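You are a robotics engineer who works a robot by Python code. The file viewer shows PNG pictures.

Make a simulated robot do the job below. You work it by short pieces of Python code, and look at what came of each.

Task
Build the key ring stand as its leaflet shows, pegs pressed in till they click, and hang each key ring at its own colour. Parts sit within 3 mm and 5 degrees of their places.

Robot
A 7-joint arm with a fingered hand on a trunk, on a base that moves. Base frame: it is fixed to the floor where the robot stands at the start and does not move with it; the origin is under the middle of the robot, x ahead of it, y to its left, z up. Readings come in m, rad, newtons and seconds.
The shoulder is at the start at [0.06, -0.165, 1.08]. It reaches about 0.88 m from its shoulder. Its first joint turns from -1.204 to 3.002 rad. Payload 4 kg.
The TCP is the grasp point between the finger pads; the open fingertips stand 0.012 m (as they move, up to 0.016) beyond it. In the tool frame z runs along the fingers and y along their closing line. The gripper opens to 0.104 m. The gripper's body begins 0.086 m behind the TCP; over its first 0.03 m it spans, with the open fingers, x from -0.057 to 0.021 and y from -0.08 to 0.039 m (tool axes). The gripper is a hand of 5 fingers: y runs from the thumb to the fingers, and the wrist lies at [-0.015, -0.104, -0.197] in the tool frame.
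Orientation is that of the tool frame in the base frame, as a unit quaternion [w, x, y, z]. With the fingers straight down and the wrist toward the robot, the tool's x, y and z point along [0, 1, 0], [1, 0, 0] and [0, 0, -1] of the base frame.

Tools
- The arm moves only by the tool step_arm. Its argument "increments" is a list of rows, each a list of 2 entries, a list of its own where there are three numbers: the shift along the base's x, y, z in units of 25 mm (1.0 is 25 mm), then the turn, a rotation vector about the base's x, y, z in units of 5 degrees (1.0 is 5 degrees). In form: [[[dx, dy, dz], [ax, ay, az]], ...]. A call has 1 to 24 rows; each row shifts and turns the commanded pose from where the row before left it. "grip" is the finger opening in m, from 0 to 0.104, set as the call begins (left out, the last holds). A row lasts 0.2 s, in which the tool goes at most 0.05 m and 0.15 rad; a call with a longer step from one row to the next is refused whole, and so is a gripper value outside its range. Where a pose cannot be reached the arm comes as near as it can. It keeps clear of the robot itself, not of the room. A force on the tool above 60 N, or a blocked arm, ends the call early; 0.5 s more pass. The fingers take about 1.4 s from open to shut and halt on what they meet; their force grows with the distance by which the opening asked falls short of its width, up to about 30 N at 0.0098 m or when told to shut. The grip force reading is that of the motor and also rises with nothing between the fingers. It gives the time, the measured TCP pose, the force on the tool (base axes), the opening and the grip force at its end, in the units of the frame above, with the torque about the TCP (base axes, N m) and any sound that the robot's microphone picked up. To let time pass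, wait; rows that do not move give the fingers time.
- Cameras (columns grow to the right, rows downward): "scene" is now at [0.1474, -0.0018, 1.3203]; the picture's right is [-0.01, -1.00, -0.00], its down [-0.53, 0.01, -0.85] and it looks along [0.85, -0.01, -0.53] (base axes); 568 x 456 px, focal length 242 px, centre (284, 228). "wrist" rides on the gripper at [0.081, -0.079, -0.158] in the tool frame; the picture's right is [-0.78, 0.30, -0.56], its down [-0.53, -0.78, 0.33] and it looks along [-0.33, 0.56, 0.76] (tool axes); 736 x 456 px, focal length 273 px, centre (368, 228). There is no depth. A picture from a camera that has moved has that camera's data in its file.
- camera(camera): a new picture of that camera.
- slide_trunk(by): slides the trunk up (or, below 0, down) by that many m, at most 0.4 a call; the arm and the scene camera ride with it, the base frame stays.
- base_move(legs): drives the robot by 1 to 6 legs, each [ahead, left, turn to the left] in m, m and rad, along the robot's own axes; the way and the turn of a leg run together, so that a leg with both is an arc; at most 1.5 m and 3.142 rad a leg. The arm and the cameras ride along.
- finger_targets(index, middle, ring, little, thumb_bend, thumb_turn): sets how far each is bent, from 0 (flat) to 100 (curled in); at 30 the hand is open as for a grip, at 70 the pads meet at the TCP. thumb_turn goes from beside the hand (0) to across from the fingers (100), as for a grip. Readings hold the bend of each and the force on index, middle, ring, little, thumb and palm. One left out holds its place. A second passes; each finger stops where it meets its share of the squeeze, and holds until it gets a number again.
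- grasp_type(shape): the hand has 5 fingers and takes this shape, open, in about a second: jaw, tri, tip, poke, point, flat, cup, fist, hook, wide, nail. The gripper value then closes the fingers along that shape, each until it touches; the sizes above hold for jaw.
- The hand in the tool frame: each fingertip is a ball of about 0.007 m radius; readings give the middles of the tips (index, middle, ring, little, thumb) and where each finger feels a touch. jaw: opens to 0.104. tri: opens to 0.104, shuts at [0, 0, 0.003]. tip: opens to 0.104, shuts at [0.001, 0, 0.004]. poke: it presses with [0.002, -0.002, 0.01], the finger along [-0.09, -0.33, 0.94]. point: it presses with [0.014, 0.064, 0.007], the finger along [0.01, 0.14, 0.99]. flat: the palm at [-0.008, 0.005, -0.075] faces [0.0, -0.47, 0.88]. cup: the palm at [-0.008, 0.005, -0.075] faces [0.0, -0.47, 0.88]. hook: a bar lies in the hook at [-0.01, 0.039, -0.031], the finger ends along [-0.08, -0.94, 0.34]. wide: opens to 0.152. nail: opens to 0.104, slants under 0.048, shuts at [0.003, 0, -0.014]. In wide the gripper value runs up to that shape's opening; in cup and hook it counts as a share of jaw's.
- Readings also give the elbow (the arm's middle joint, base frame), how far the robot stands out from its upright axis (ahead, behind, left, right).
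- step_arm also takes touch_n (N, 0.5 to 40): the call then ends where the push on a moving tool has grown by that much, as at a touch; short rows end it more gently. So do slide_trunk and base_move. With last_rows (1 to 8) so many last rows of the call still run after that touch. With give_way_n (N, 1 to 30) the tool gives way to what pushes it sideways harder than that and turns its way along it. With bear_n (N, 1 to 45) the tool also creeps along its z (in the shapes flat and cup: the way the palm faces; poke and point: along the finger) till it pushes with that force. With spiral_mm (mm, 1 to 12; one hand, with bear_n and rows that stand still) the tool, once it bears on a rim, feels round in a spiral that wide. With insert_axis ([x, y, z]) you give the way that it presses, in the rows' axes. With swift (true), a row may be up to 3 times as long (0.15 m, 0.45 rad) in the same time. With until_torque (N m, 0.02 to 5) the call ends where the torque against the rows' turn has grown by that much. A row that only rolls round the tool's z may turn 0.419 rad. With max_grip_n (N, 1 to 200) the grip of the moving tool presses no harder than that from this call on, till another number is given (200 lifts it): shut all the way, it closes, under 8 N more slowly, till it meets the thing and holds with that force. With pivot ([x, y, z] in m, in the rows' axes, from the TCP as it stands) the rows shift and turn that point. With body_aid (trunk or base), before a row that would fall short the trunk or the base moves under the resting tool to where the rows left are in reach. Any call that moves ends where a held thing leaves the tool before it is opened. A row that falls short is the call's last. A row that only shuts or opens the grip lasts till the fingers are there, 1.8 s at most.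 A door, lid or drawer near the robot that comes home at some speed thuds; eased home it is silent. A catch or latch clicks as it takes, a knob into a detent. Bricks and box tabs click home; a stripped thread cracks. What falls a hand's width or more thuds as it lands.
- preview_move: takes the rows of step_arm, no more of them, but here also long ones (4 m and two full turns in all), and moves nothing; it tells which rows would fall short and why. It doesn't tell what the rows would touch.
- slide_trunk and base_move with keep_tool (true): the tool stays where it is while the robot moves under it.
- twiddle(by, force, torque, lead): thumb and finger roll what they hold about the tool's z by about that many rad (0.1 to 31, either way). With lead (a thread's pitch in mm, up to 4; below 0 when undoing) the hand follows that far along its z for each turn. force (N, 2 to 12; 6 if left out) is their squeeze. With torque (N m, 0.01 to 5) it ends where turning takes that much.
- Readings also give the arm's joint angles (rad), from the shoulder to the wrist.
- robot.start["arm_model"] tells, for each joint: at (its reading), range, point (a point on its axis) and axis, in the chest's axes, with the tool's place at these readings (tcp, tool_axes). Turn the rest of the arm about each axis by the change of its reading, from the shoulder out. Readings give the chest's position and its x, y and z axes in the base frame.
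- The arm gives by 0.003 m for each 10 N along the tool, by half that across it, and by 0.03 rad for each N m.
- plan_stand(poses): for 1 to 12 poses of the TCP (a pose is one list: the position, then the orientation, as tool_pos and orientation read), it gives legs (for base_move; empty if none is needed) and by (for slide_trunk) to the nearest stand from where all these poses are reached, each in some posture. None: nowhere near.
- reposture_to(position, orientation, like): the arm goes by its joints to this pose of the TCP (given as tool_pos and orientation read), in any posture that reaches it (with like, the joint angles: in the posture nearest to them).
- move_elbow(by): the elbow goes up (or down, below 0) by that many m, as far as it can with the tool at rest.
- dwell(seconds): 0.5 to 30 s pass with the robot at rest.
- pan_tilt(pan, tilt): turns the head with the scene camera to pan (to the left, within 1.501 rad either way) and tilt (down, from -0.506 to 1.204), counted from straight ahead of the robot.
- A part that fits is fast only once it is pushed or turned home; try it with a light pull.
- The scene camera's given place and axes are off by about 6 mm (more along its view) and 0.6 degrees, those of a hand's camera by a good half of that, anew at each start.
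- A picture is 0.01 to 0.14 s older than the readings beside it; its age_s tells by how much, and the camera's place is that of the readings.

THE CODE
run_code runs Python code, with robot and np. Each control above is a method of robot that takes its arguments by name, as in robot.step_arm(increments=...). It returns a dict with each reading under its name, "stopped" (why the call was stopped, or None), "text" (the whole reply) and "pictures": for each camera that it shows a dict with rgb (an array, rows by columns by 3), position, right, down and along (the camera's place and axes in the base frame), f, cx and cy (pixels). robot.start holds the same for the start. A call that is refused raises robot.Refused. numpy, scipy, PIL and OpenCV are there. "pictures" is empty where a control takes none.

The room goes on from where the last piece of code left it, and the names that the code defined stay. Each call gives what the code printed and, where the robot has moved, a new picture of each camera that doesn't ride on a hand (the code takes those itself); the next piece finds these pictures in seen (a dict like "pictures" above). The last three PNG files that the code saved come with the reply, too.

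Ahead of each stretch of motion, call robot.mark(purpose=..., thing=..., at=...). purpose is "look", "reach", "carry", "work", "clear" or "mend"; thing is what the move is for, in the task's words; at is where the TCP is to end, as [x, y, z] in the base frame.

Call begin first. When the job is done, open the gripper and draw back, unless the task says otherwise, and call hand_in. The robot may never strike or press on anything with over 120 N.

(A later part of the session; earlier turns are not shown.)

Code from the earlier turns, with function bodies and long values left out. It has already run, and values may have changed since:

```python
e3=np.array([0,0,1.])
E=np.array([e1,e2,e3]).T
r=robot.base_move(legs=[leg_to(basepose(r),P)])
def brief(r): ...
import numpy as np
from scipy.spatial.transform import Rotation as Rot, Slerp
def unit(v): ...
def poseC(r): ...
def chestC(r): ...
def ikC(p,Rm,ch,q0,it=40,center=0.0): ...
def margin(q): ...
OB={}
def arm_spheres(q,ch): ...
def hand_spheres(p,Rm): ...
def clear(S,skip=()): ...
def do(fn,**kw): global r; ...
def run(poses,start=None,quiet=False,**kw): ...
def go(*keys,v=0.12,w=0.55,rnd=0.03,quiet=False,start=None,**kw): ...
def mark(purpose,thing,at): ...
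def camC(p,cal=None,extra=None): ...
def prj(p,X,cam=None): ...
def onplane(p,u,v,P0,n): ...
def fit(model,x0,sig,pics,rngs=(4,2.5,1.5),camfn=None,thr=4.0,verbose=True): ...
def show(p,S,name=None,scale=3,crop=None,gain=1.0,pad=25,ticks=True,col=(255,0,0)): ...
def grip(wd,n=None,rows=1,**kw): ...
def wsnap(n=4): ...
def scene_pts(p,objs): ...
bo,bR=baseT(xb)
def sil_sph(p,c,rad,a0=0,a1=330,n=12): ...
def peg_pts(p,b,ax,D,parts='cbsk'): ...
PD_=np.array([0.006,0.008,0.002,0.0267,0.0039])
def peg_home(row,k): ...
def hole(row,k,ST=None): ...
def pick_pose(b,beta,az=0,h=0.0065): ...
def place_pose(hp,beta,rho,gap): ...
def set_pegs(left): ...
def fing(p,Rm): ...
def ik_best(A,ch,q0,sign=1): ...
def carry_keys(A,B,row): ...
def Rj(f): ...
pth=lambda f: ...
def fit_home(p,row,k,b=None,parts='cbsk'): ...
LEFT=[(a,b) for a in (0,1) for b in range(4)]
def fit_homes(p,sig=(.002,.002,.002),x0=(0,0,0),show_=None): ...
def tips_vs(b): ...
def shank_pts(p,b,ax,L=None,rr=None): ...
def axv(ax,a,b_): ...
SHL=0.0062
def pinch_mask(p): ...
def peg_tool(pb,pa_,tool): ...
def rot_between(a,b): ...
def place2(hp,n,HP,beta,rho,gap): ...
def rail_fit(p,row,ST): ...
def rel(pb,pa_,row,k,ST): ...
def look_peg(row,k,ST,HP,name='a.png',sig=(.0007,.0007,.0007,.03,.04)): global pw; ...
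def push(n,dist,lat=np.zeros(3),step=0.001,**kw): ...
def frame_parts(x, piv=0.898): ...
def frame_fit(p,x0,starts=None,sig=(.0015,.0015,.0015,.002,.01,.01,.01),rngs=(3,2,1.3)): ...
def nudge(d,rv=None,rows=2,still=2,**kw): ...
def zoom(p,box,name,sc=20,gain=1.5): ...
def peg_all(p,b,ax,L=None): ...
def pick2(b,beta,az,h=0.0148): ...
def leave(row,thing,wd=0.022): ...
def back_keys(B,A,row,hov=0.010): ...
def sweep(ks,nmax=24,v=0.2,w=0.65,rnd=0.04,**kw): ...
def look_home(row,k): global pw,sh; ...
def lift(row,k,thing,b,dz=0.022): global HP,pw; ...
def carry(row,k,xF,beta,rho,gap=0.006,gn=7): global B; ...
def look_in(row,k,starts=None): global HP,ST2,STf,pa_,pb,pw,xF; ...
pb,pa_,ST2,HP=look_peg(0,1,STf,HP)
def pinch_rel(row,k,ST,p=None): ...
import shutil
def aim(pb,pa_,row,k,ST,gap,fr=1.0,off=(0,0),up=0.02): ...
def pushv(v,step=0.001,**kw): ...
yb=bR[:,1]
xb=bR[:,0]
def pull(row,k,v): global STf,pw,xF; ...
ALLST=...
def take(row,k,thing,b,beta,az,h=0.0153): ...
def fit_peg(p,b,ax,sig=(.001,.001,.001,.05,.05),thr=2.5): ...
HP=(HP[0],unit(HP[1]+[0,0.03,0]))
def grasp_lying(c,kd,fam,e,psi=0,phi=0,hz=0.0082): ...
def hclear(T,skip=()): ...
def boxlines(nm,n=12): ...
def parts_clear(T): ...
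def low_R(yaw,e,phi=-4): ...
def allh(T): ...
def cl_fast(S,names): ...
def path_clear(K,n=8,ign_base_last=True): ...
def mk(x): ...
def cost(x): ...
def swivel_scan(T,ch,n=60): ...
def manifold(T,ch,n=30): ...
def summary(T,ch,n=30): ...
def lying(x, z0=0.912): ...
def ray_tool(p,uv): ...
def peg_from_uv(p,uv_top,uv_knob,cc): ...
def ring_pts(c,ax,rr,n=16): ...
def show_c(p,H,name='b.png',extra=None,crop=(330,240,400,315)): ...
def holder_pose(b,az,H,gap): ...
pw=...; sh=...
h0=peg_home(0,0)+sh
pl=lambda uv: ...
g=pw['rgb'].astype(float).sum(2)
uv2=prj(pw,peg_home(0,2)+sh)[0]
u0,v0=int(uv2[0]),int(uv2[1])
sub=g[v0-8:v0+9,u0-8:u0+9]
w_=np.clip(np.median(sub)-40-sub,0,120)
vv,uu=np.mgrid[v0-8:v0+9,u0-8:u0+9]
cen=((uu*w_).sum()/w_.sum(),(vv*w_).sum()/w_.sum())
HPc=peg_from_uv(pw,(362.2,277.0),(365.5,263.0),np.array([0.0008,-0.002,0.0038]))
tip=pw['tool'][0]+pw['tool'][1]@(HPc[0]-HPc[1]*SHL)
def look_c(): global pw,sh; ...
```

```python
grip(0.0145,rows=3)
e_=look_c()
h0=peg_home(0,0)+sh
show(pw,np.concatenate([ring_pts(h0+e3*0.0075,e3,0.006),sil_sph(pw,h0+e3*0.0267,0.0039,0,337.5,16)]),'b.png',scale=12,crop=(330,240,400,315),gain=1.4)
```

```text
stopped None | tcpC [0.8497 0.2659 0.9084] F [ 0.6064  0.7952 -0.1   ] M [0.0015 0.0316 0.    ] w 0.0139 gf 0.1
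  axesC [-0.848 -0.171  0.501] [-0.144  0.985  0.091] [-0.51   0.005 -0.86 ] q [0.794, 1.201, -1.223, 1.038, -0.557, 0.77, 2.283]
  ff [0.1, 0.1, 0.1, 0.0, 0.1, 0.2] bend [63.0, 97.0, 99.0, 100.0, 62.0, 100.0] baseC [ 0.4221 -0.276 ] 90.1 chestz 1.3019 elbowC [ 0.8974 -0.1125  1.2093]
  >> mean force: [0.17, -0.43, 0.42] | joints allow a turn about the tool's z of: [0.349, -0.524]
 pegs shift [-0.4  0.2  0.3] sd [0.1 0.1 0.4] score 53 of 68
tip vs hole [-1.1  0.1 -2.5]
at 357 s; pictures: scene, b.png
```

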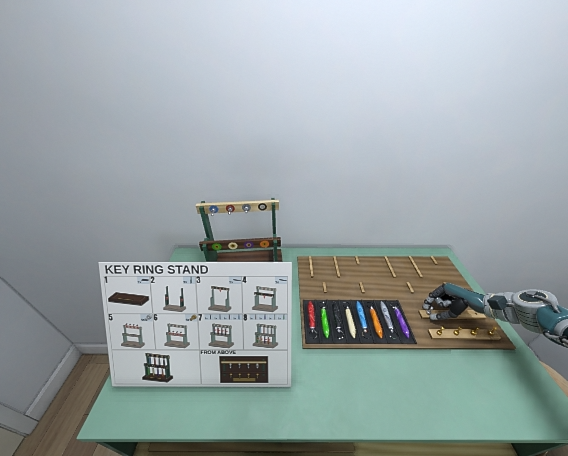

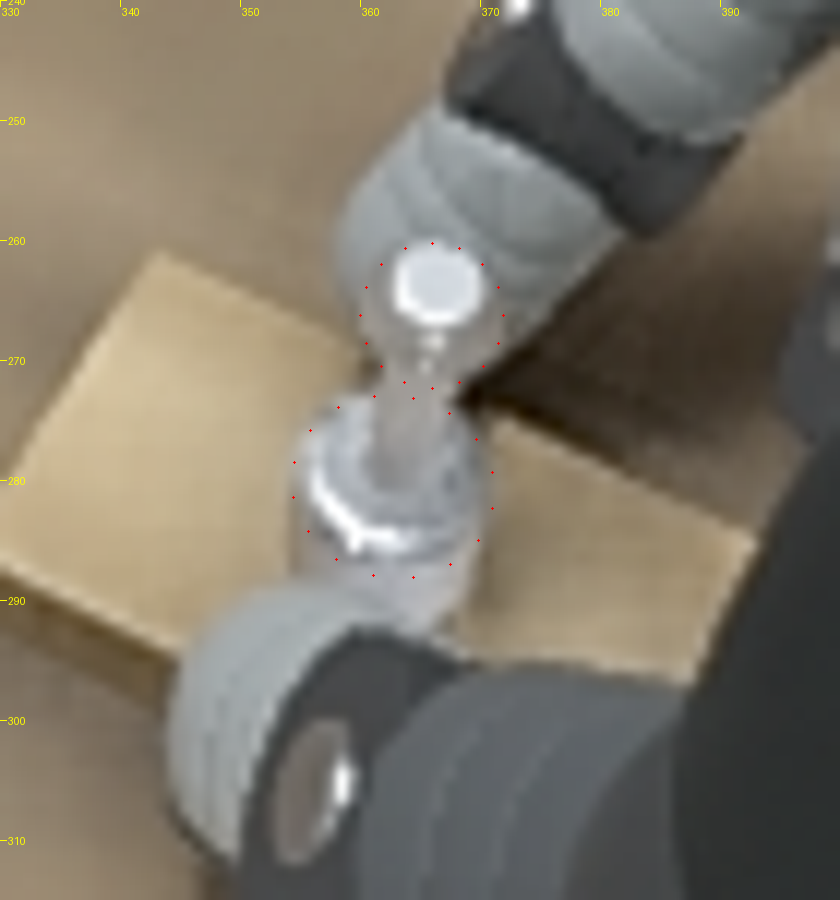

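```python
pTop=wsnap(8);shTop=sh.copy()
LEFT.insert(0,(0,0))
A=pick2(peg_home(0,0)+[-0.0017,0.0007,0.001],35,70,0.0153)
mark('mend','silver peg',A[0])
P0,R0=poseC(r);set_pegs([a for a in LEFT if a!=(0,0)])
ps=sweep([(P0+[0,0,0.014],R0),(A[0]+[0,0,0.009],A[1])],v=0.04,w=0.55,rnd=0.008);print(len(ps))
run(ps,grip=0.022)
b=look_home(0,0)
OFF={a:np.zeros(3) for a in [(i,j) for i in (0,1) for j in range(4)]}
def vis_pegs(p): return [a for a in LEFT if 14<prj(p,peg_home(*a)+[0,0,.013])[0][1]<446 and 14<prj(p,peg_home(*a))[0][0]<600]
def joint_fit(pics,shs,sp=0.0008):
    Ls=[vis_pegs(p) for p in pics];al=sorted(set(sum(Ls,[])));n=len(pics)
    def md(x,i):
        p=pics[i];c=peg_home(1,1);Q=Rot.from_rotvec(x[6*i+3:6*i+6]).as_matrix()
        return np.concatenate([peg_pts(p,c+Q@(peg_home(*a)-c+np.r_[x[6*n+2*al.index(a):][:2],0])+x[6*i:6*i+3],Q@e3,PD_) for a in Ls[i]])
    x0=np.concatenate([np.r_[s_,0,0,0] for s_ in shs]+[OFF[a][:2] for a in al]);sig=np.r_[np.tile([.002,.002,.002,.003,.003,.003],n),np.full(2*len(al),sp)]
    x,sd=fit(md,x0,sig,pics,rngs=(2,1.5,1.2),thr=2.5)
    for j,a in enumerate(al): print(a,(x[6*n+2*j:][:2]*1000).round(2),(sd[6*n+2*j:][:2]*1000).round(2))
    print((x[:6*n].reshape(n,6)*[1000,1000,1000,57.3,57.3,57.3]).round(2))
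    out=[]
    for i in range(n):
        c=peg_home(1,1);Q=Rot.from_rotvec(x[6*i+3:6*i+6]).as_matrix();out.append({a:c+Q@(peg_home(*a)-c+np.r_[x[6*n+2*j:][:2],0])+x[6*i:6*i+3] for j,a in enumerate(al)})
    return out,{a:np.r_[x[6*n+2*j:][:2],0] for j,a in enumerate(al)}
JB,off=joint_fit([pTop,pw],[shTop,sh]);print(JB[1][(0,0)]-b);tips_vs(JB[1][(0,0)])
```

```text
check: n 17 arm (0.093, 'peg13', 0) hand (0.038, 'peg12', 0) ikerr 0.0 jmargin 0.7 q end [ 0.52  1.36 -0.99  1.46 -0.61  0.44  1.01] elbow [ 0.921 -0.164  1.229]
17
stopped None | tcpC [0.8473 0.2633 0.9274] F [ 0.0671 -0.6046  0.7   ] M [ 0.0082 -0.0289 -0.01  ] w 0.0232 gf 0.0
  axesC [-0.4   -0.724 -0.562] [-0.906  0.405  0.124] [ 0.138  0.559 -0.818] q [0.52, 1.363, -0.983, 1.461, -0.618, 0.443, 1.019]
  ff [0.0, 0.0, 0.0, 0.0, 0.0, 0.0] bend [61.0, 93.0, 95.0, 96.0, 61.0, 100.0] baseC [ 0.4221 -0.276 ] 90.1 chestz 1.3019 elbowC [ 0.917  -0.1658  1.2349]
  >> joints allow a turn about the tool's z of: [6.283, -3.665]
 pegs shift [-0.9  0.8 -1. ] sd [0.1 0.2 0.2] score 54 of 102
 tips (along closing, across, height) mm [[20.3, 0.2, 28.7], [-17.1, -0.1, 25.1]]
fit med|res| px [(0.15, 77), (0.32, 94)]
(0, 0) [-0.1  -0.01] [0.23 0.56]
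(1, 0) [ 0.06 -0.02] [0.2  0.47]
(1, 1) [0.04 0.03] [0.22 0.47]
[[-0.41  0.19  0.33  0.   -0.   -0.  ]
 [-0.94  0.83 -1.02  0.   -0.    0.01]]
[-0.0001 -0.     -0.    ]
 tips (along closing, across, height) mm [[20.2, 0.1, 28.7], [-17.2, -0.2, 25.1]]
at 361 s; pictures: scene, a.png
```

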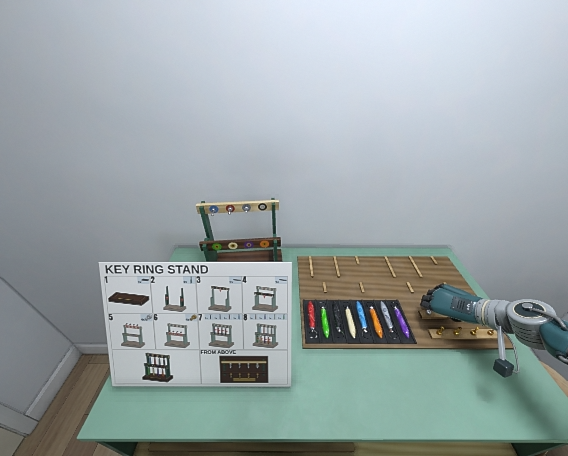

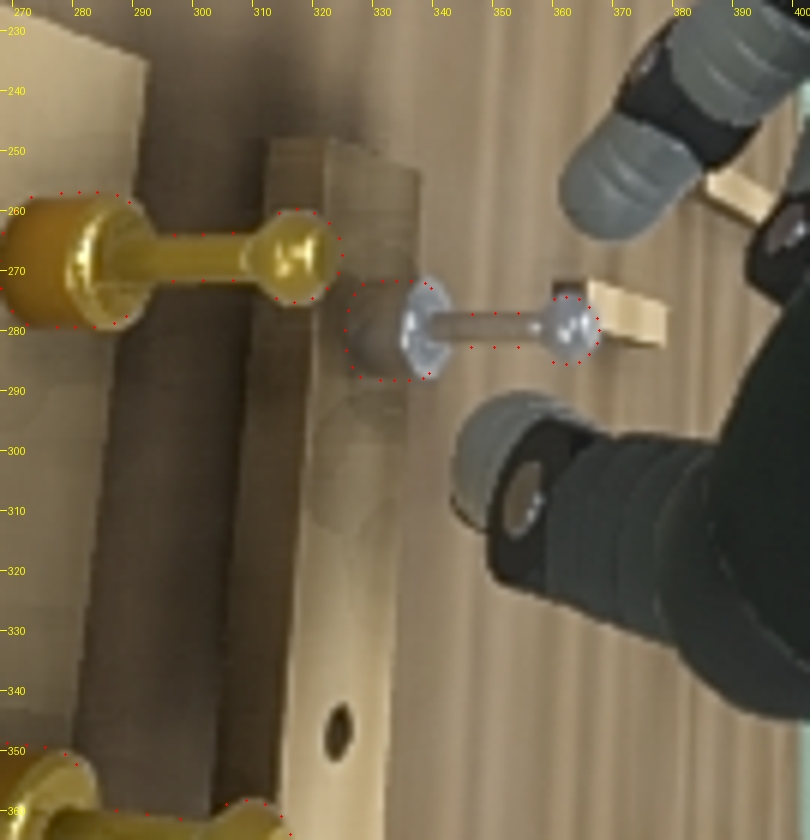

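```python
_peg_pts0=peg_pts
def peg_pts(p,b,ax,D,parts='cbsk'):
    S=[_peg_pts0(p,b,ax,D,parts.replace('k',''))] if parts!='k' else []
    if 'k' in parts:
        o,M=camC(p);ax=unit(ax);k=b+ax*D[3];wv=unit(o-k);a2=unit(ax-wv*(ax@wv));v=np.cross(wv,a2)
        t=np.radians([-120,-100,-80,-60,-42,42,60,80,100,120])[:,None]
        S.append(np.c_[k+D[4]*(np.cos(t)*a2+np.sin(t)*v),-np.sin(t)*a2+np.cos(t)*v])
    return np.concatenate(S)
def peg_all(p,b,ax,L=None): return np.concatenate([peg_pts(p,b,ax,PD_),shank_pts(p,b,ax,L)])
sh,S=fit_homes(pw,x0=sh);tips_vs(peg_home(0,0)+sh)
JB,off=joint_fit([pTop,pw],[shTop,sh]);tips_vs(JB[1][(0,0)])
show(pw,np.concatenate([peg_pts(pw,v,e3,PD_) for v in JB[1].values()]),'a.png',scale=6,crop=(255,240,385,395),gain=1.3)
for nm in ('pwa','pwb'):
    p_=globals()[nm];print(nm,p_['tool'][0])
```

```text
pegs shift [-0.9  0.8 -1. ] sd [0.1 0.3 0.2] score 50 of 99
 tips (along closing, across, height) mm [[20.3, 0.2, 28.7], [-17.1, -0.2, 25.0]]
fit med|res| px [(0.15, 73), (0.29, 96)]
(0, 0) [-0.28  0.11] [0.46 0.56]
(1, 0) [ 0.13 -0.11] [0.45 0.47]
(1, 1) [0.13 0.01] [0.46 0.47]
[[-0.47  0.24  0.26  0.01 -0.   -0.11]
 [-0.96  0.9  -0.93  0.06 -0.05  0.12]]
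 tips (along closing, across, height) mm [[19.9, 0.1, 28.6], [-17.6, -0.2, 24.9]]
pwa [0.8463 0.2639 0.9166]
pwb [0.8467 0.2628 0.9187]
at 361 s; pictures: a.png
```

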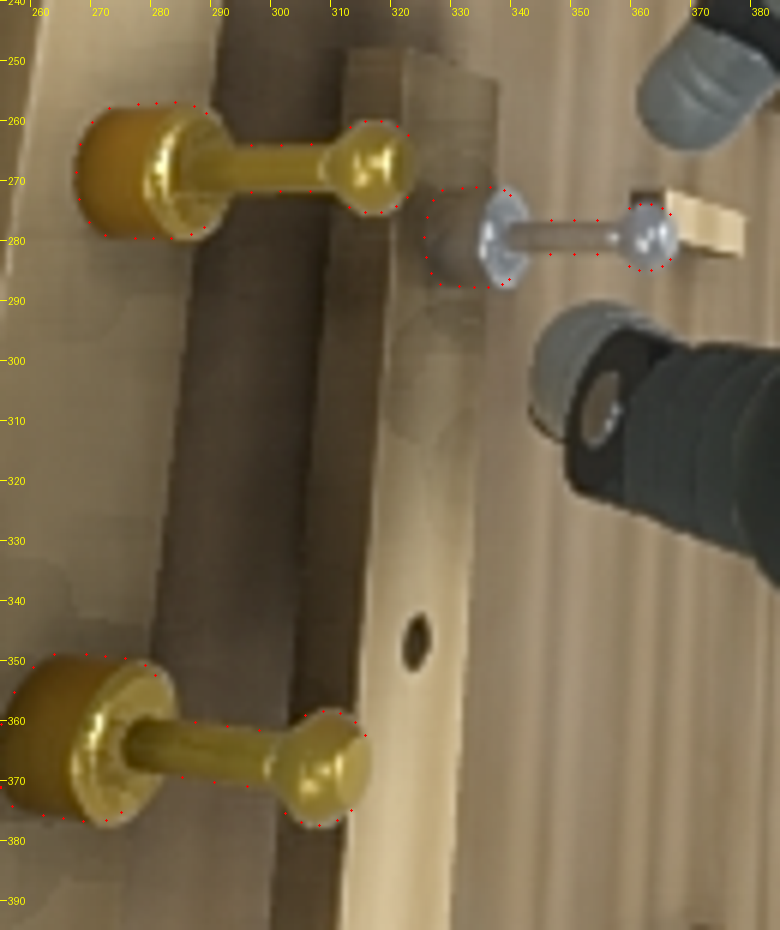

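```python
def pinch_q():
    T=np.array(r['fingertips']);d=np.linalg.norm(T[0]-T[4]);t=r.get('touch')
    s=f'pinch: tips {d*1000:.1f} mm apart, mid {((T[0]+T[4])*500).round(1)}'
    if t and t[0] is not None and t[4] is not None: s+=f', touch mid {((np.array(t[0])+np.array(t[4]))*500).round(1)}'
    print(s);return d
def take(row,k,thing,b,beta,az,h=0.0153,bias=0.0007):
    def tg(b):
        T=pick2(b,beta,az,h);y=T[1][:,1]*[1,1,0];return T[0]-unit(np.cross(e3,y))*bias,T[1]
    go(tg(b),start=pw['tool'],v=0.025,w=0.3,rnd=0.003,quiet=True)
    b=look_home(row,k);d_=tg(b)[0]-pw['tool'][0];print(' residual',(d_*1000).round(1))
    if np.linalg.norm(d_)>0.004: return b,False
    nudge(d_*0.9,rows=1,still=5,grip=0,max_grip_n=6)
    b=look_home(row,k);ff=r['finger forces'];d=pinch_q();zoom(pw,(330,250,395,310),'b.png',13,1.4)
    return b,min(ff[0],ff[4])>1.2 and d>0.0146
b,ok=take(0,0,'silver peg',JB[1][(0,0)],35,70);print(ok)
```

```text
pegs shift [-1.2 -0.2  0.7] sd [0.1 0.2 0.2] score 52 of 99
 tips (along closing, across, height) mm [[19.3, -0.9, 18.3], [-18.1, -1.2, 14.6]]
 residual [-0.1 -0.4 -1.3]
stopped None | tcpC [0.8486 0.2626 0.9151] F [0.0309 1.3598 1.8   ] M [0.0192 0.0054 0.    ] w 0.0024 gf 3.2
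  axesC [-0.399 -0.719 -0.569] [-0.907  0.403  0.126] [ 0.138  0.566 -0.813] q [0.485, 1.34, -0.963, 1.435, -0.578, 0.442, 0.955]
  ff [3.8, 0.1, 0.1, 0.1, 3.3, 0.1] bend [69.0, 96.0, 98.0, 99.0, 68.0, 100.0] baseC [ 0.4221 -0.276 ] 90.1 chestz 1.3031 elbowC [ 0.9136 -0.1625  1.2247]
  >> mean force: [0.17, -0.25, 0.83] | touch: [[0.0021, 0.0021, 0.0048], -, -, -, [0.0023, -0.0045, 0.0049]] | joints allow a turn about the tool's z of: [2.618, -3.665]
 pegs shift [-1.2 -0.   1.3] sd [0.1 0.2 0.2] score 48 of 99
 tips (along closing, across, height) mm [[7.4, -0.0, 15.1], [-8.2, 0.3, 15.9]]
pinch: tips 15.7 mm apart, mid [ 0.4 -1.1  2.8], touch mid [ 2.2 -1.2  4.9]
True
at 364 s; pictures: scene, a.png, b.png
```

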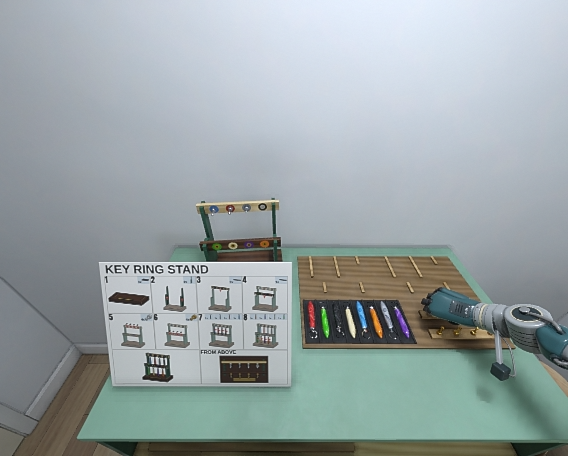

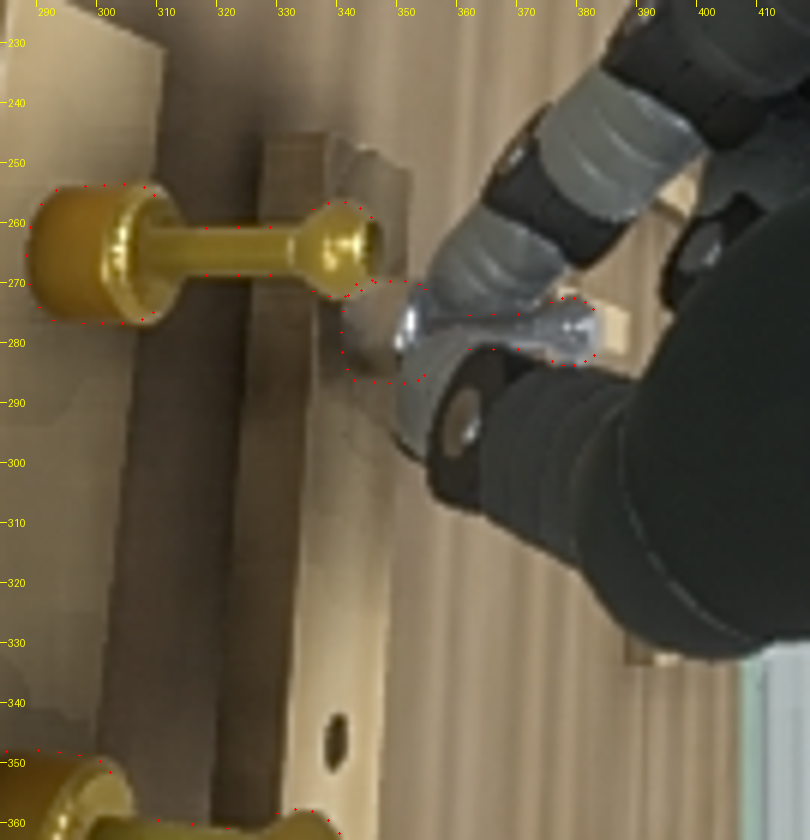

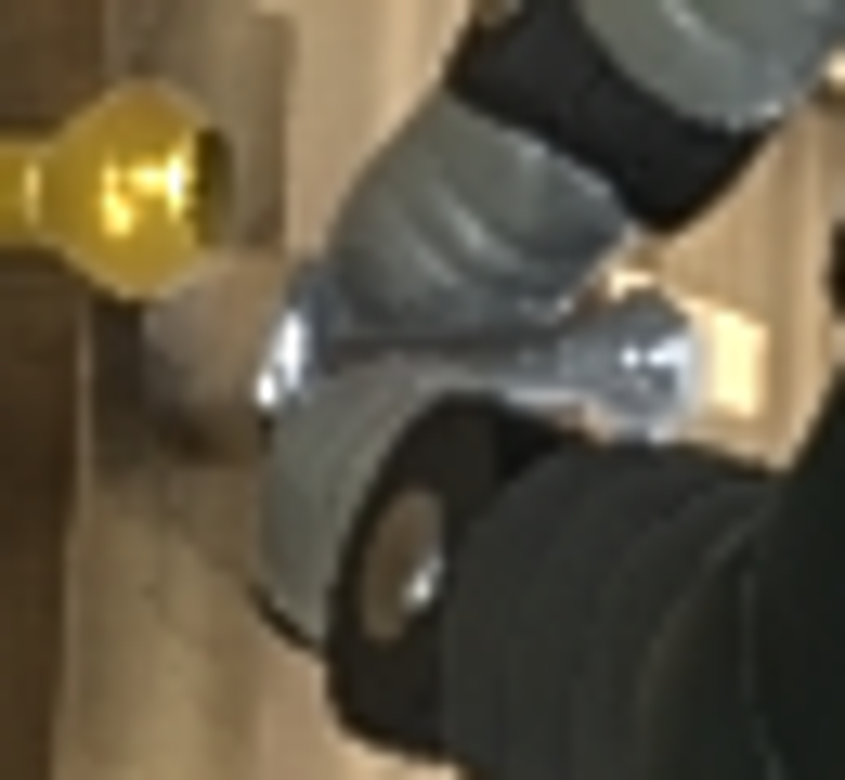

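```python
lift(0,0,'silver peg',b);shutil.copy('a.png','b.png')
mark('carry','silver peg',hole(0,3)[0]-bR[:,1]*0.02)
d=pinch_q();ff=r['finger forces']
if d>0.0146 and min(ff[0],ff[4])>1.5:
    xF=np.r_[0.001,-0.002,0.0,0,0,0.003,0.003]
    HP=(HP[0],unit(0.5*HP[1]+0.5*np.array([-0.55,0.12,-0.826])))
    ps=carry(0,3,xF,35,30,gap=0.005);run(ps)
    look_in(0,3);pinch_rel(0,3,ST2);pinch_q()
```

```text
stopped None | tcpC [0.8488 0.264  0.9371] F [ 0.3431 -0.1108  0.3   ] M [ 0.0027 -0.0096 -0.02  ] w 0.0004 gf 2.9
  axesC [-0.399 -0.719 -0.569] [-0.907  0.403  0.126] [ 0.138  0.566 -0.813] q [0.522, 1.381, -0.977, 1.478, -0.616, 0.443, 1.025]
  ff [3.0, 0.0, 0.0, 0.1, 3.0, 0.1] bend [69.0, 98.0, 99.0, 100.0, 69.0, 100.0] baseC [ 0.4221 -0.276 ] 90.1 chestz 1.3031 elbowC [ 0.9164 -0.1686  1.2393]
  >> touch: [[0.0015, 0.0011, 0.0044], -, -, -, [0.0021, -0.0037, 0.0037]] | joints allow a turn about the tool's z of: [6.283, -3.665]
 peg change [-0.5 -1.  -0.9] [0.4 1.8] score 20.3
 in hand (array([ 0.0105, -0.0027,  0.0157]), array([-0.5655,  0.095 , -0.8193])) tips [[0.0017, 0.0055, 0.0044], [0.0002, -0.0085, 0.0034]]
pinch: tips 14.1 mm apart, mid [ 1.  -1.5  3.9], touch mid [ 1.8 -1.3  4. ]
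at 365 s; pictures: scene, a.png, b.png
```

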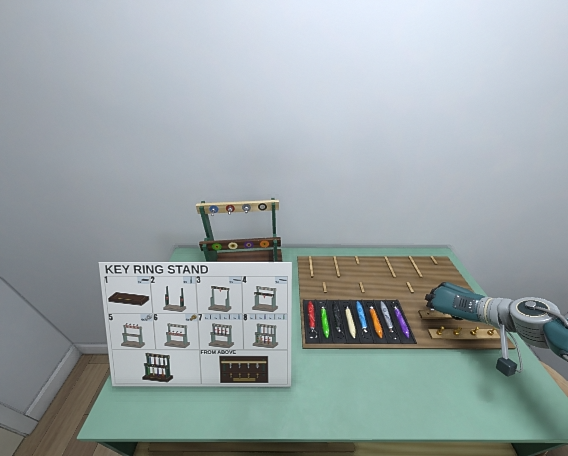

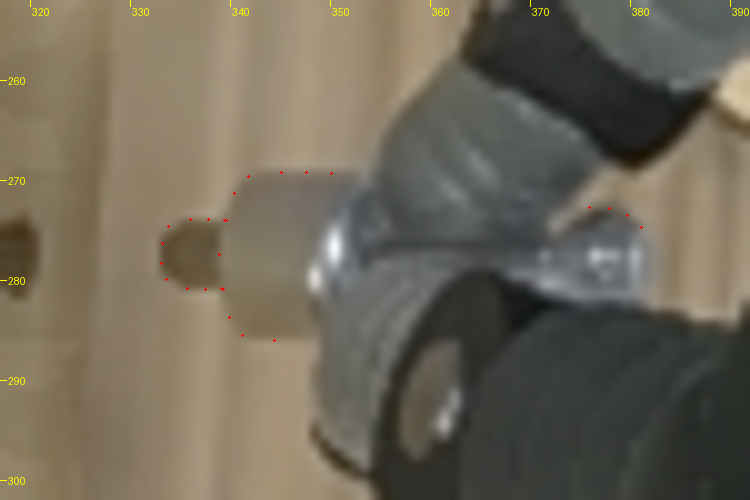

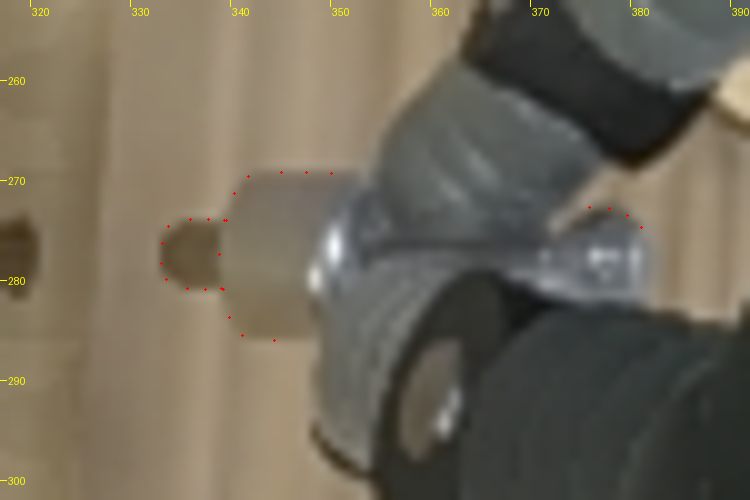

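```python
xF=np.r_[0.001,-0.002,0.0,0,0,0.003,0.003]
HP=(HP[0],unit(0.5*HP[1]+0.5*np.array([-0.55,0.12,-0.826])))
ps=carry(0,3,xF,35,30,gap=0.005);run(ps)
look_in(0,3);pinch_rel(0,3,ST2);pinch_q()
```

```text
check: n 24 arm (0.087, 'leaflet', 23) hand (0.07, 'PR1', 23) ikerr 0.0 jmargin 0.65 q end [ 1.46  0.28 -1.45  1.33 -2.21  1.25  0.27] elbow [0.668 0.111 1.267]
stopped None | tcpC [0.3682 0.45   1.1277] F [-0.5247 -1.0838 -1.1   ] M [ 0.0054 -0.0192 -0.03  ] w 0.0004 gf 3.0
  axesC [0.694 0.614 0.376] [ 0.524 -0.073 -0.848] [-0.494  0.786 -0.373] q [1.457, 0.293, -1.443, 1.353, -2.213, 1.264, 0.286]
  ff [2.9, 0.0, 0.1, 0.0, 2.9, 0.0] bend [69.0, 98.0, 99.0, 100.0, 69.0, 100.0] baseC [ 0.4221 -0.276 ] 90.0 chestz 1.3023 elbowC [0.6673 0.1125 1.2677]
  >> touch: [[0.0015, 0.0016, 0.0038], -, -, -, [0.002, -0.0023, 0.0037]] | joints allow a turn about the tool's z of: [5.236, -1.396]
 base shift [-1.1 -3.  -0.1] yaw 0.03 sway -0.05 rock L,R [0.4  0.52] score 209
 peg change [0.1 0.1 0. ] [0.1 0.1] score 20.6
fit med|res| px [(0.25, 139)]
 change [-0.2 -0.1  0.3] mm [0.23 0.24 0.12] deg  sd [0.3 0.2 0.3] [0.26 0.18 0.13]
 tip vs hole (right, up, gap) mm [-0.75 -0.04  5.03]  axis tilt (right,up) deg [-0.5  0.3]
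 in hand (array([ 0.0107, -0.0027,  0.0157]), array([-0.5566,  0.1056, -0.824 ])) tips [[0.0017, 0.0055, 0.0044], [0.0002, -0.0085, 0.0034]]
  PC vs hole (right,up,out) mm [-2.2 -1.5 26.8]
  tips vs hole (right,up,out) mm [-2.4 -0.3 26.5]
  touch vs hole (right,up,out) mm [-1.2 -0.9 26.3]
pinch: tips 14.1 mm apart, mid [ 1.  -1.5  3.9], touch mid [ 1.8 -0.3  3.8]
at 371 s; pictures: scene, a.png
```

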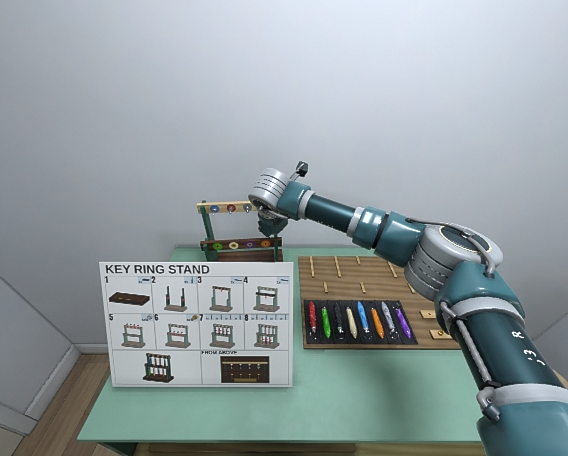

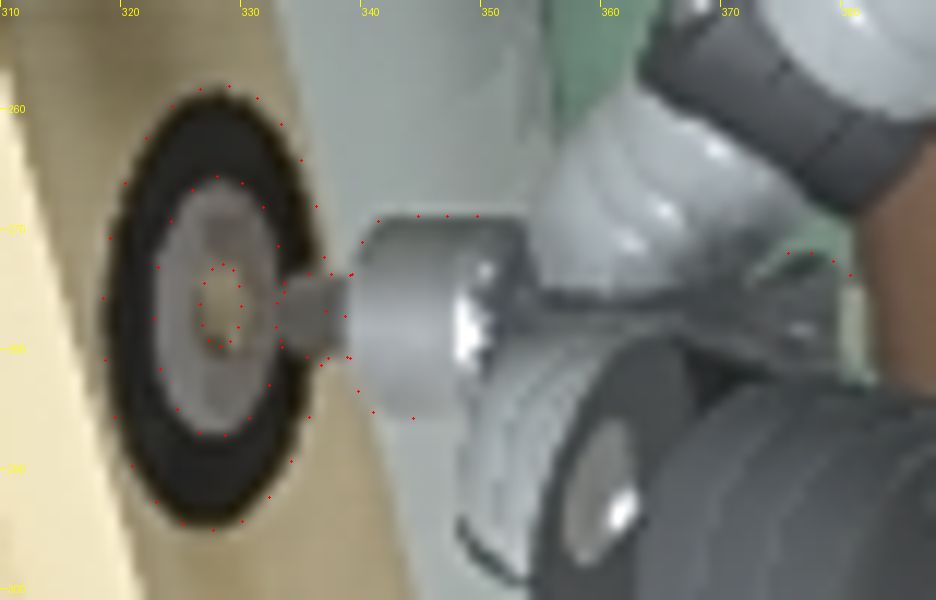

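```python
def rowsv(*segs):
    R_=[]
    for v,k in segs: R_+=[[(E@v/k/0.025).tolist(),[0,0,0]]]*k
    return R_
mark('work','silver peg',hole(0,3)[0]-bR[:,1]*0.004)
do('step_arm',increments=rowsv((yb*0.003+xb*0.0011+e3*0.0005,2),(yb*0.002,2),(yb*0.0095+e3*0.0012+xb*0.0003,6)),touch_n=3.5,max_grip_n=7);brief(r)
RST=[np.r_[0,0,0,0,s_,a,b_] for s_ in (0,.01,-.01) for a,b_ in ((0.03,0.03),(.015,.03),(0,.03),(.03,0),(.015,.015))]
look_in(0,3,RST);pinch_rel(0,3,ST2)
```

```text
stopped None | tcpC [0.3698 0.4612 1.1299] F [ 0.0108 -1.1401 -1.3   ] M [-0.0084 -0.0439 -0.02  ] w 0.0004 gf 3.2
  axesC [0.694 0.614 0.376] [ 0.524 -0.073 -0.848] [-0.494  0.786 -0.373] q [1.464, 0.274, -1.436, 1.293, -2.199, 1.246, 0.246]
  ff [3.7, 0.1, 0.0, 0.1, 3.0, 0.0] bend [69.0, 98.0, 99.0, 100.0, 69.0, 100.0] baseC [ 0.4221 -0.276 ] 90.1 chestz 1.3023 elbowC [0.6563 0.1142 1.2681]
  >> touch: [[0.0028, 0.0016, 0.0055], -, -, -, [0.0026, -0.0044, 0.0037]] | joints allow a turn about the tool's z of: [5.236, -1.396]
 base shift [-0.1 -3.  -0.5] yaw 0.1 sway -0.2 rock L,R [0.44 2.28] score 185
 peg change [-0.3 -0.4 -0. ] [ 1.  -0.9] score 15.7
fit med|res| px [(0.24, 133)]
 change [ 0.1 -0.1  0.3] mm [0.31 0.23 0.09] deg  sd [0.3 0.2 0.3] [0.26 0.18 0.12]
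 tip vs hole (right, up, gap) mm [1.42 2.49 0.37]  axis tilt (right,up) deg [-1.2 -0.7]
 in hand (array([ 0.0103, -0.0028,  0.0155]), array([-0.541 ,  0.1204, -0.8323])) tips [[0.0017, 0.0055, 0.0044], [0.0002, -0.0085, 0.0034]]
  PC vs hole (right,up,out) mm [-0.4  0.8 21.7]
  tips vs hole (right,up,out) mm [-0.6  1.9 21.4]
  touch vs hole (right,up,out) mm [ 0.5  2.3 19.9]
at 373 s; pictures: scene, a.png
```

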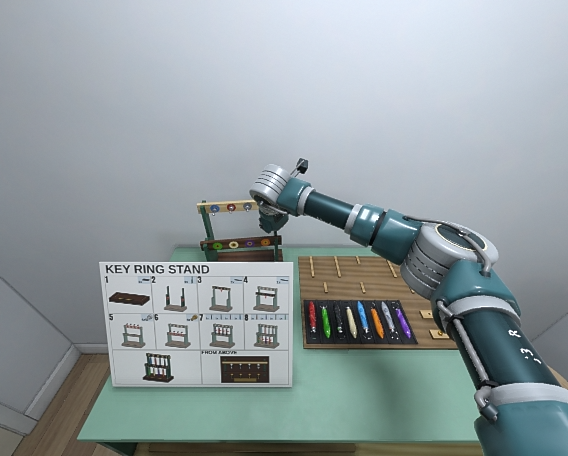

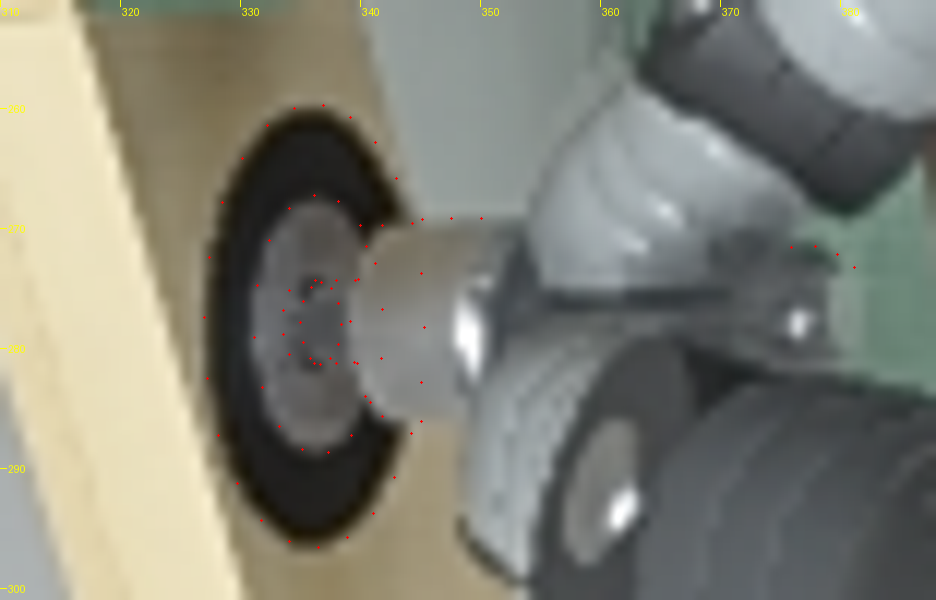

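```python
do('step_arm',increments=rowsv((yb*0.002-e3*0.0012-xb*0.0003,2),(yb*0.003,3)),touch_n=3);brief(r)
look_in(0,3,[np.r_[0,0,0,0,s_,a,b_] for s_ in (0,.01,-.01) for a,b_ in ((0,0),(.015,0),(.03,0),(.03,.01))]);pinch_rel(0,3,ST2)
```

```text
stopped stopped in row 5: the force on the tool changed by as much as was asked; the commanded pose now lies on the row's line, as far along as the tool got | tcpC [0.3692 0.465  1.1295] F [-0.1726 -3.0627 -1.    ] M [-0.0096 -0.0027 -0.04  ] w 0.0004 gf 7.0
  axesC [0.694 0.614 0.376] [ 0.524 -0.073 -0.848] [-0.494  0.786 -0.373] q [1.463, 0.262, -1.438, 1.267, -2.199, 1.237, 0.237]
  ff [7.1, 0.1, 0.1, 0.0, 7.5, 0.0] bend [70.0, 100.0, 100.0, 100.0, 69.0, 100.0] baseC [ 0.4221 -0.276 ] 90.1 chestz 1.3014 elbowC [0.6554 0.1132 1.2653]
  >> touch: [[0.0024, 0.001, 0.0039], -, -, -, [0.0017, -0.0035, 0.0041]] | joints allow a turn about the tool's z of: [5.236, -1.396] | stopped in row 5: the force on the tool changed by as much as was asked; the commanded pose now lies on the row's line, as far along as the tool got
 base shift [-0.6 -1.4  1.7] yaw 0.14 sway -0.08 rock L,R [2.1  2.35] score 190
 peg change [ 0.4 -0.2  0.3] [0.2 0.9] score 17.9
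fit med|res| px [(0.33, 134)]
 change [-0.1 -0.   0.3] mm [0.5  0.12 0.06] deg  sd [0.3 0.2 0.3] [0.28 0.18 0.12]
 tip vs hole (right, up, gap) mm [ 0.01  0.4  -1.93]  axis tilt (right,up) deg [ 0.3 -0.6]
 in hand (array([ 0.0105, -0.0028,  0.015 ]), array([-0.5385,  0.1044, -0.8362])) tips [[0.0021, 0.0053, 0.0032], [-0.0003, -0.0075, 0.0027]]
  PC vs hole (right,up,out) mm [-1.6 -1.8 19.1]
  tips vs hole (right,up,out) mm [-1.2 -0.7 19.7]
  touch vs hole (right,up,out) mm [-0.8 -0.5 18.2]
at 375 s; pictures: scene, a.png
```

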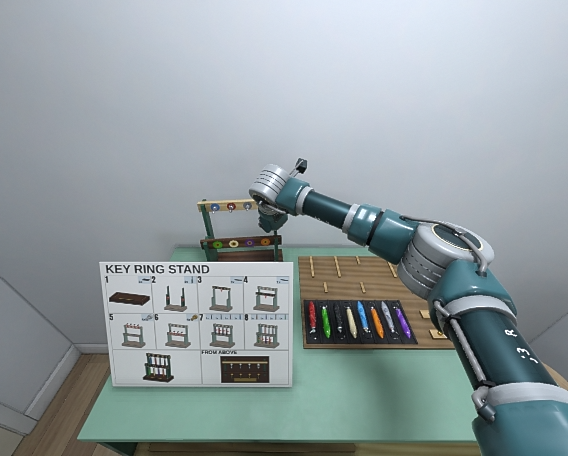

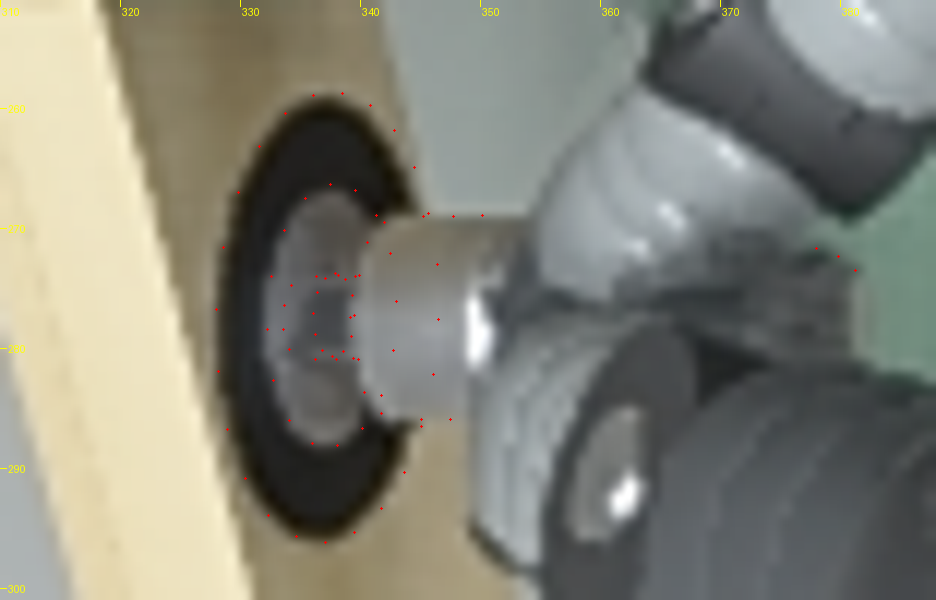

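```python
pushv(yb*0.011+e3*0.0012+xb*0.0008,step=0.001,touch_n=9)
SST=[np.r_[0,0,0,0,s_,a,b_] for s_ in (0,.01,-.01) for a,b_ in ((0,0),(.01,.01),(.02,.02),(0,.015),(.015,0))]
look_in(0,3,SST);pinch_rel(0,3,ST2)
```

```text
stopped None | tcpC [0.3699 0.4725 1.1301] F [ 0.252  -8.9703  0.3   ] M [ 0.0069  0.0123 -0.02  ] w 0.0006 gf 6.9
  axesC [0.692 0.617 0.375] [ 0.525 -0.074 -0.848] [-0.495  0.784 -0.375] q [1.464, 0.244, -1.435, 1.213, -2.183, 1.22, 0.201]
  ff [10.1, 0.0, 0.1, 0.0, 9.2, 0.0] bend [70.0, 100.0, 100.0, 100.0, 69.0, 100.0] baseC [ 0.4221 -0.2761] 90.1 chestz 1.3018 elbowC [0.646  0.1162 1.2691]
  >> touch: [[0.0035, 0.0023, 0.004], -, -, -, [0.0019, -0.0038, 0.0037]] | joints allow a turn about the tool's z of: [5.236, -1.396] | heard: snap
 base shift [ 0.3 -2.5  1.9] yaw 0.19 sway 0.14 rock L,R [2.52 2.9 ] score 182
 peg change [ 0.1 -0.1  0.1] [-0.8 -1.5] score 14.2
fit med|res| px [(0.31, 125)]
 change [ 0.1 -0.1  0.6] mm [0.45 0.14 0.02] deg  sd [0.3 0.2 0.3] [0.28 0.19 0.12]
 tip vs hole (right, up, gap) mm [ 0.67  1.26 -7.74]  axis tilt (right,up) deg [ 0.4 -2.6]
 in hand (array([ 0.0106, -0.0028,  0.0148]), array([-0.5487,  0.1302, -0.8258])) tips [[0.0021, 0.0053, 0.0032], [-0.0003, -0.0075, 0.0027]]
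  PC vs hole (right,up,out) mm [-1.  -1.3 13.2]
  tips vs hole (right,up,out) mm [-0.6 -0.2 13.8]
  touch vs hole (right,up,out) mm [ 0.5 -0.1 12.1]
at 378 s; pictures: scene, a.png
```

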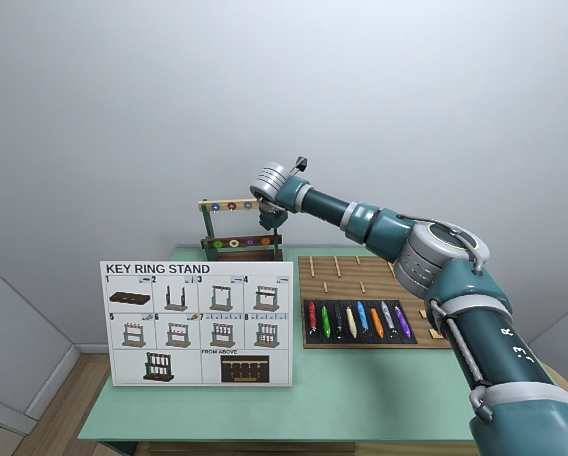

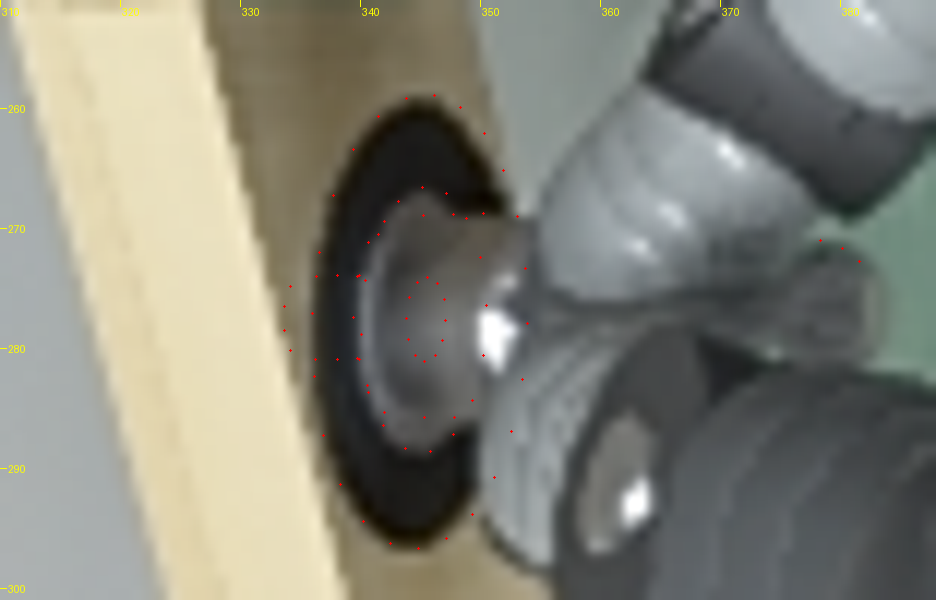

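```python
pull(0,3,-yb*0.0175-e3*0.002)
leave(0,'silver peg')
p1=wsnap(4)
xF,STf=frame_fit(p1,np.r_[0.0005,-.003,.001,0,0,0,0],ALLST)
show(p1,scene_pts(p1,STf),'a.png',scale=2.4,crop=(200,140,520,456))
hp,n=hole(0,3);OB['sp3']=(hp+n*0.0155,bR.copy(),np.array([0.005,0.0155,0.005]))
set_pegs(LEFT)
def HPnom(beta):
    T=pick2(np.zeros(3),beta,0,0.015);return T[1].T@(-T[0]),T[1].T@e3
ch=chestC(r);qn=np.array(r['joint angles'])
for beta in (50,55,60):
    for rho in (35,45,55,65):
        out=[]
        for k_ in (0,3):
            hp,n=hole(1,k_);T=place2(hp,n,HPnom(beta),beta,rho,0.008);q,e=ikC(*T,ch,qn,80,center=0.05)
            out.append((clear(hand_spheres(*T)),clear(fing(*T)[[2,3,4,5,6,7,8,9,12,13,14,15,16,17,18,19,20,21,22]]),clear(arm_spheres(q,ch))[0],round(margin(q),2),round(e,4)))
        print(beta,rho,out)
```

```text
stopped None | tcpC [0.3706 0.4581 1.1296] F [0.0291 0.6318 0.    ] M [0.   0.   0.01] w 0.0 gf 3.1
  axesC [0.695 0.613 0.375] [ 0.523 -0.074 -0.849] [-0.493  0.787 -0.372] q [1.461, 0.279, -1.438, 1.307, -2.204, 1.248, 0.257]
  ff [3.1, 0.0, 0.0, 0.1, 3.6, 0.1] bend [69.0, 97.0, 99.0, 100.0, 69.0, 100.0] baseC [ 0.4221 -0.276 ] 90.1 chestz 1.3018 elbowC [0.6618 0.1119 1.2643]
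  >> touch: [[0.0021, 0.001, 0.0031], -, -, -, [0.0028, -0.0039, 0.0041]] | joints allow a turn about the tool's z of: [5.236, -1.396]
 base shift [-0.4 -3.5  0.3] yaw 0.13 sway 0.45 rock L,R [0.3  0.06] score 195
  PC vs hole (right,up,out) mm [-1.8 -1.3 15.4]
  tips vs hole (right,up,out) mm [-1.6  0.4 14.7]
  touch vs hole (right,up,out) mm [-0.8  0.4 14.6]
stopped None | tcpC [0.3899 0.4372 1.1395] F [-0.0835 -0.4393  0.    ] M [ 0.0027 -0.0096  0.    ] w 0.0199 gf 0.1
  axesC [0.694 0.614 0.376] [ 0.524 -0.073 -0.848] [-0.494  0.786 -0.373] q [1.47, 0.363, -1.428, 1.44, -2.197, 1.292, 0.29]
  ff [0.0, 0.1, 0.0, 0.0, 0.0, 0.0] bend [60.0, 93.0, 95.0, 96.0, 62.0, 100.0] baseC [ 0.4221 -0.276 ] 90.0 chestz 1.3014 elbowC [0.6899 0.1041 1.2712]
  >> joints allow a turn about the tool's z of: [5.76, -1.396]
 base shift [-0.7 -1.9  0.7] yaw 0.0 sway -0.1 rock L,R [0.31 0.32] score 203
50 35 [((0.001, 'leaflet'), (0.031, 'PL0'), 0.024, 0.41, 0.0), ((0.01, 'leaflet'), (0.021, 'PR0'), 0.026, 0.75, 0.0)]
50 45 [((0.002, 'leaflet'), (0.027, 'PL0'), 0.03, 0.31, 0.0), ((0.011, 'leaflet'), (0.021, 'PR0'), 0.031, 0.65, 0.0)]
50 55 [((0.001, 'leaflet'), (0.024, 'PL0'), 0.028, 0.2, 0.0), ((0.009, 'leaflet'), (0.021, 'PR0'), 0.031, 0.54, 0.0)]
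50 65 [((-0.004, 'leaflet'), (0.021, 'PL0'), 0.021, 0.09, 0.0002), ((0.005, 'leaflet'), (0.021, 'PR0'), 0.024, 0.44, 0.0)]
55 35 [((0.013, 'leaflet'), (0.031, 'PL0'), 0.03, 0.41, 0.0), ((0.023, 'leaflet'), (0.02, 'PR0'), 0.036, 0.78, 0.0)]
55 45 [((0.015, 'leaflet'), (0.027, 'PL0'), 0.038, 0.31, 0.0), ((0.024, 'leaflet'), (0.02, 'PR0'), 0.04, 0.66, 0.0)]
55 55 [((0.014, 'leaflet'), (0.023, 'PL0'), 0.039, 0.2, 0.0), ((0.023, 'leaflet'), (0.02, 'PR0'), 0.042, 0.54, 0.0)]
55 65 [((0.01, 'leaflet'), (0.02, 'PL0'), 0.034, 0.08, 0.0002), ((0.019, 'leaflet'), (0.02, 'PR0'), 0.038, 0.44, 0.0)]
60 35 [((0.025, 'leaflet'), (0.031, 'PL0'), 0.034, 0.41, 0.0), ((0.035, 'leaflet'), (0.019, 'PR0'), 0.048, 0.78, 0.0)]
60 45 [((0.028, 'leaflet'), (0.026, 'PL0'), 0.044, 0.31, 0.0), ((0.037, 'leaflet'), (0.019, 'PR0'), 0.049, 0.65, 0.0)]
60 55 [((0.027, 'leaflet'), (0.022, 'PL0'), 0.048, 0.2, 0.0), ((0.036, 'leaflet'), (0.019, 'PR0'), 0.05, 0.54, 0.0)]
60 65 [((0.024, 'leaflet'), (0.019, 'PL0'), 0.044, 0.06, 0.0003), ((0.033, 'leaflet'), (0.019, 'PR0'), 0.049, 0.44, 0.0)]
at 382 s; pictures: scene, b.png, a.png
```

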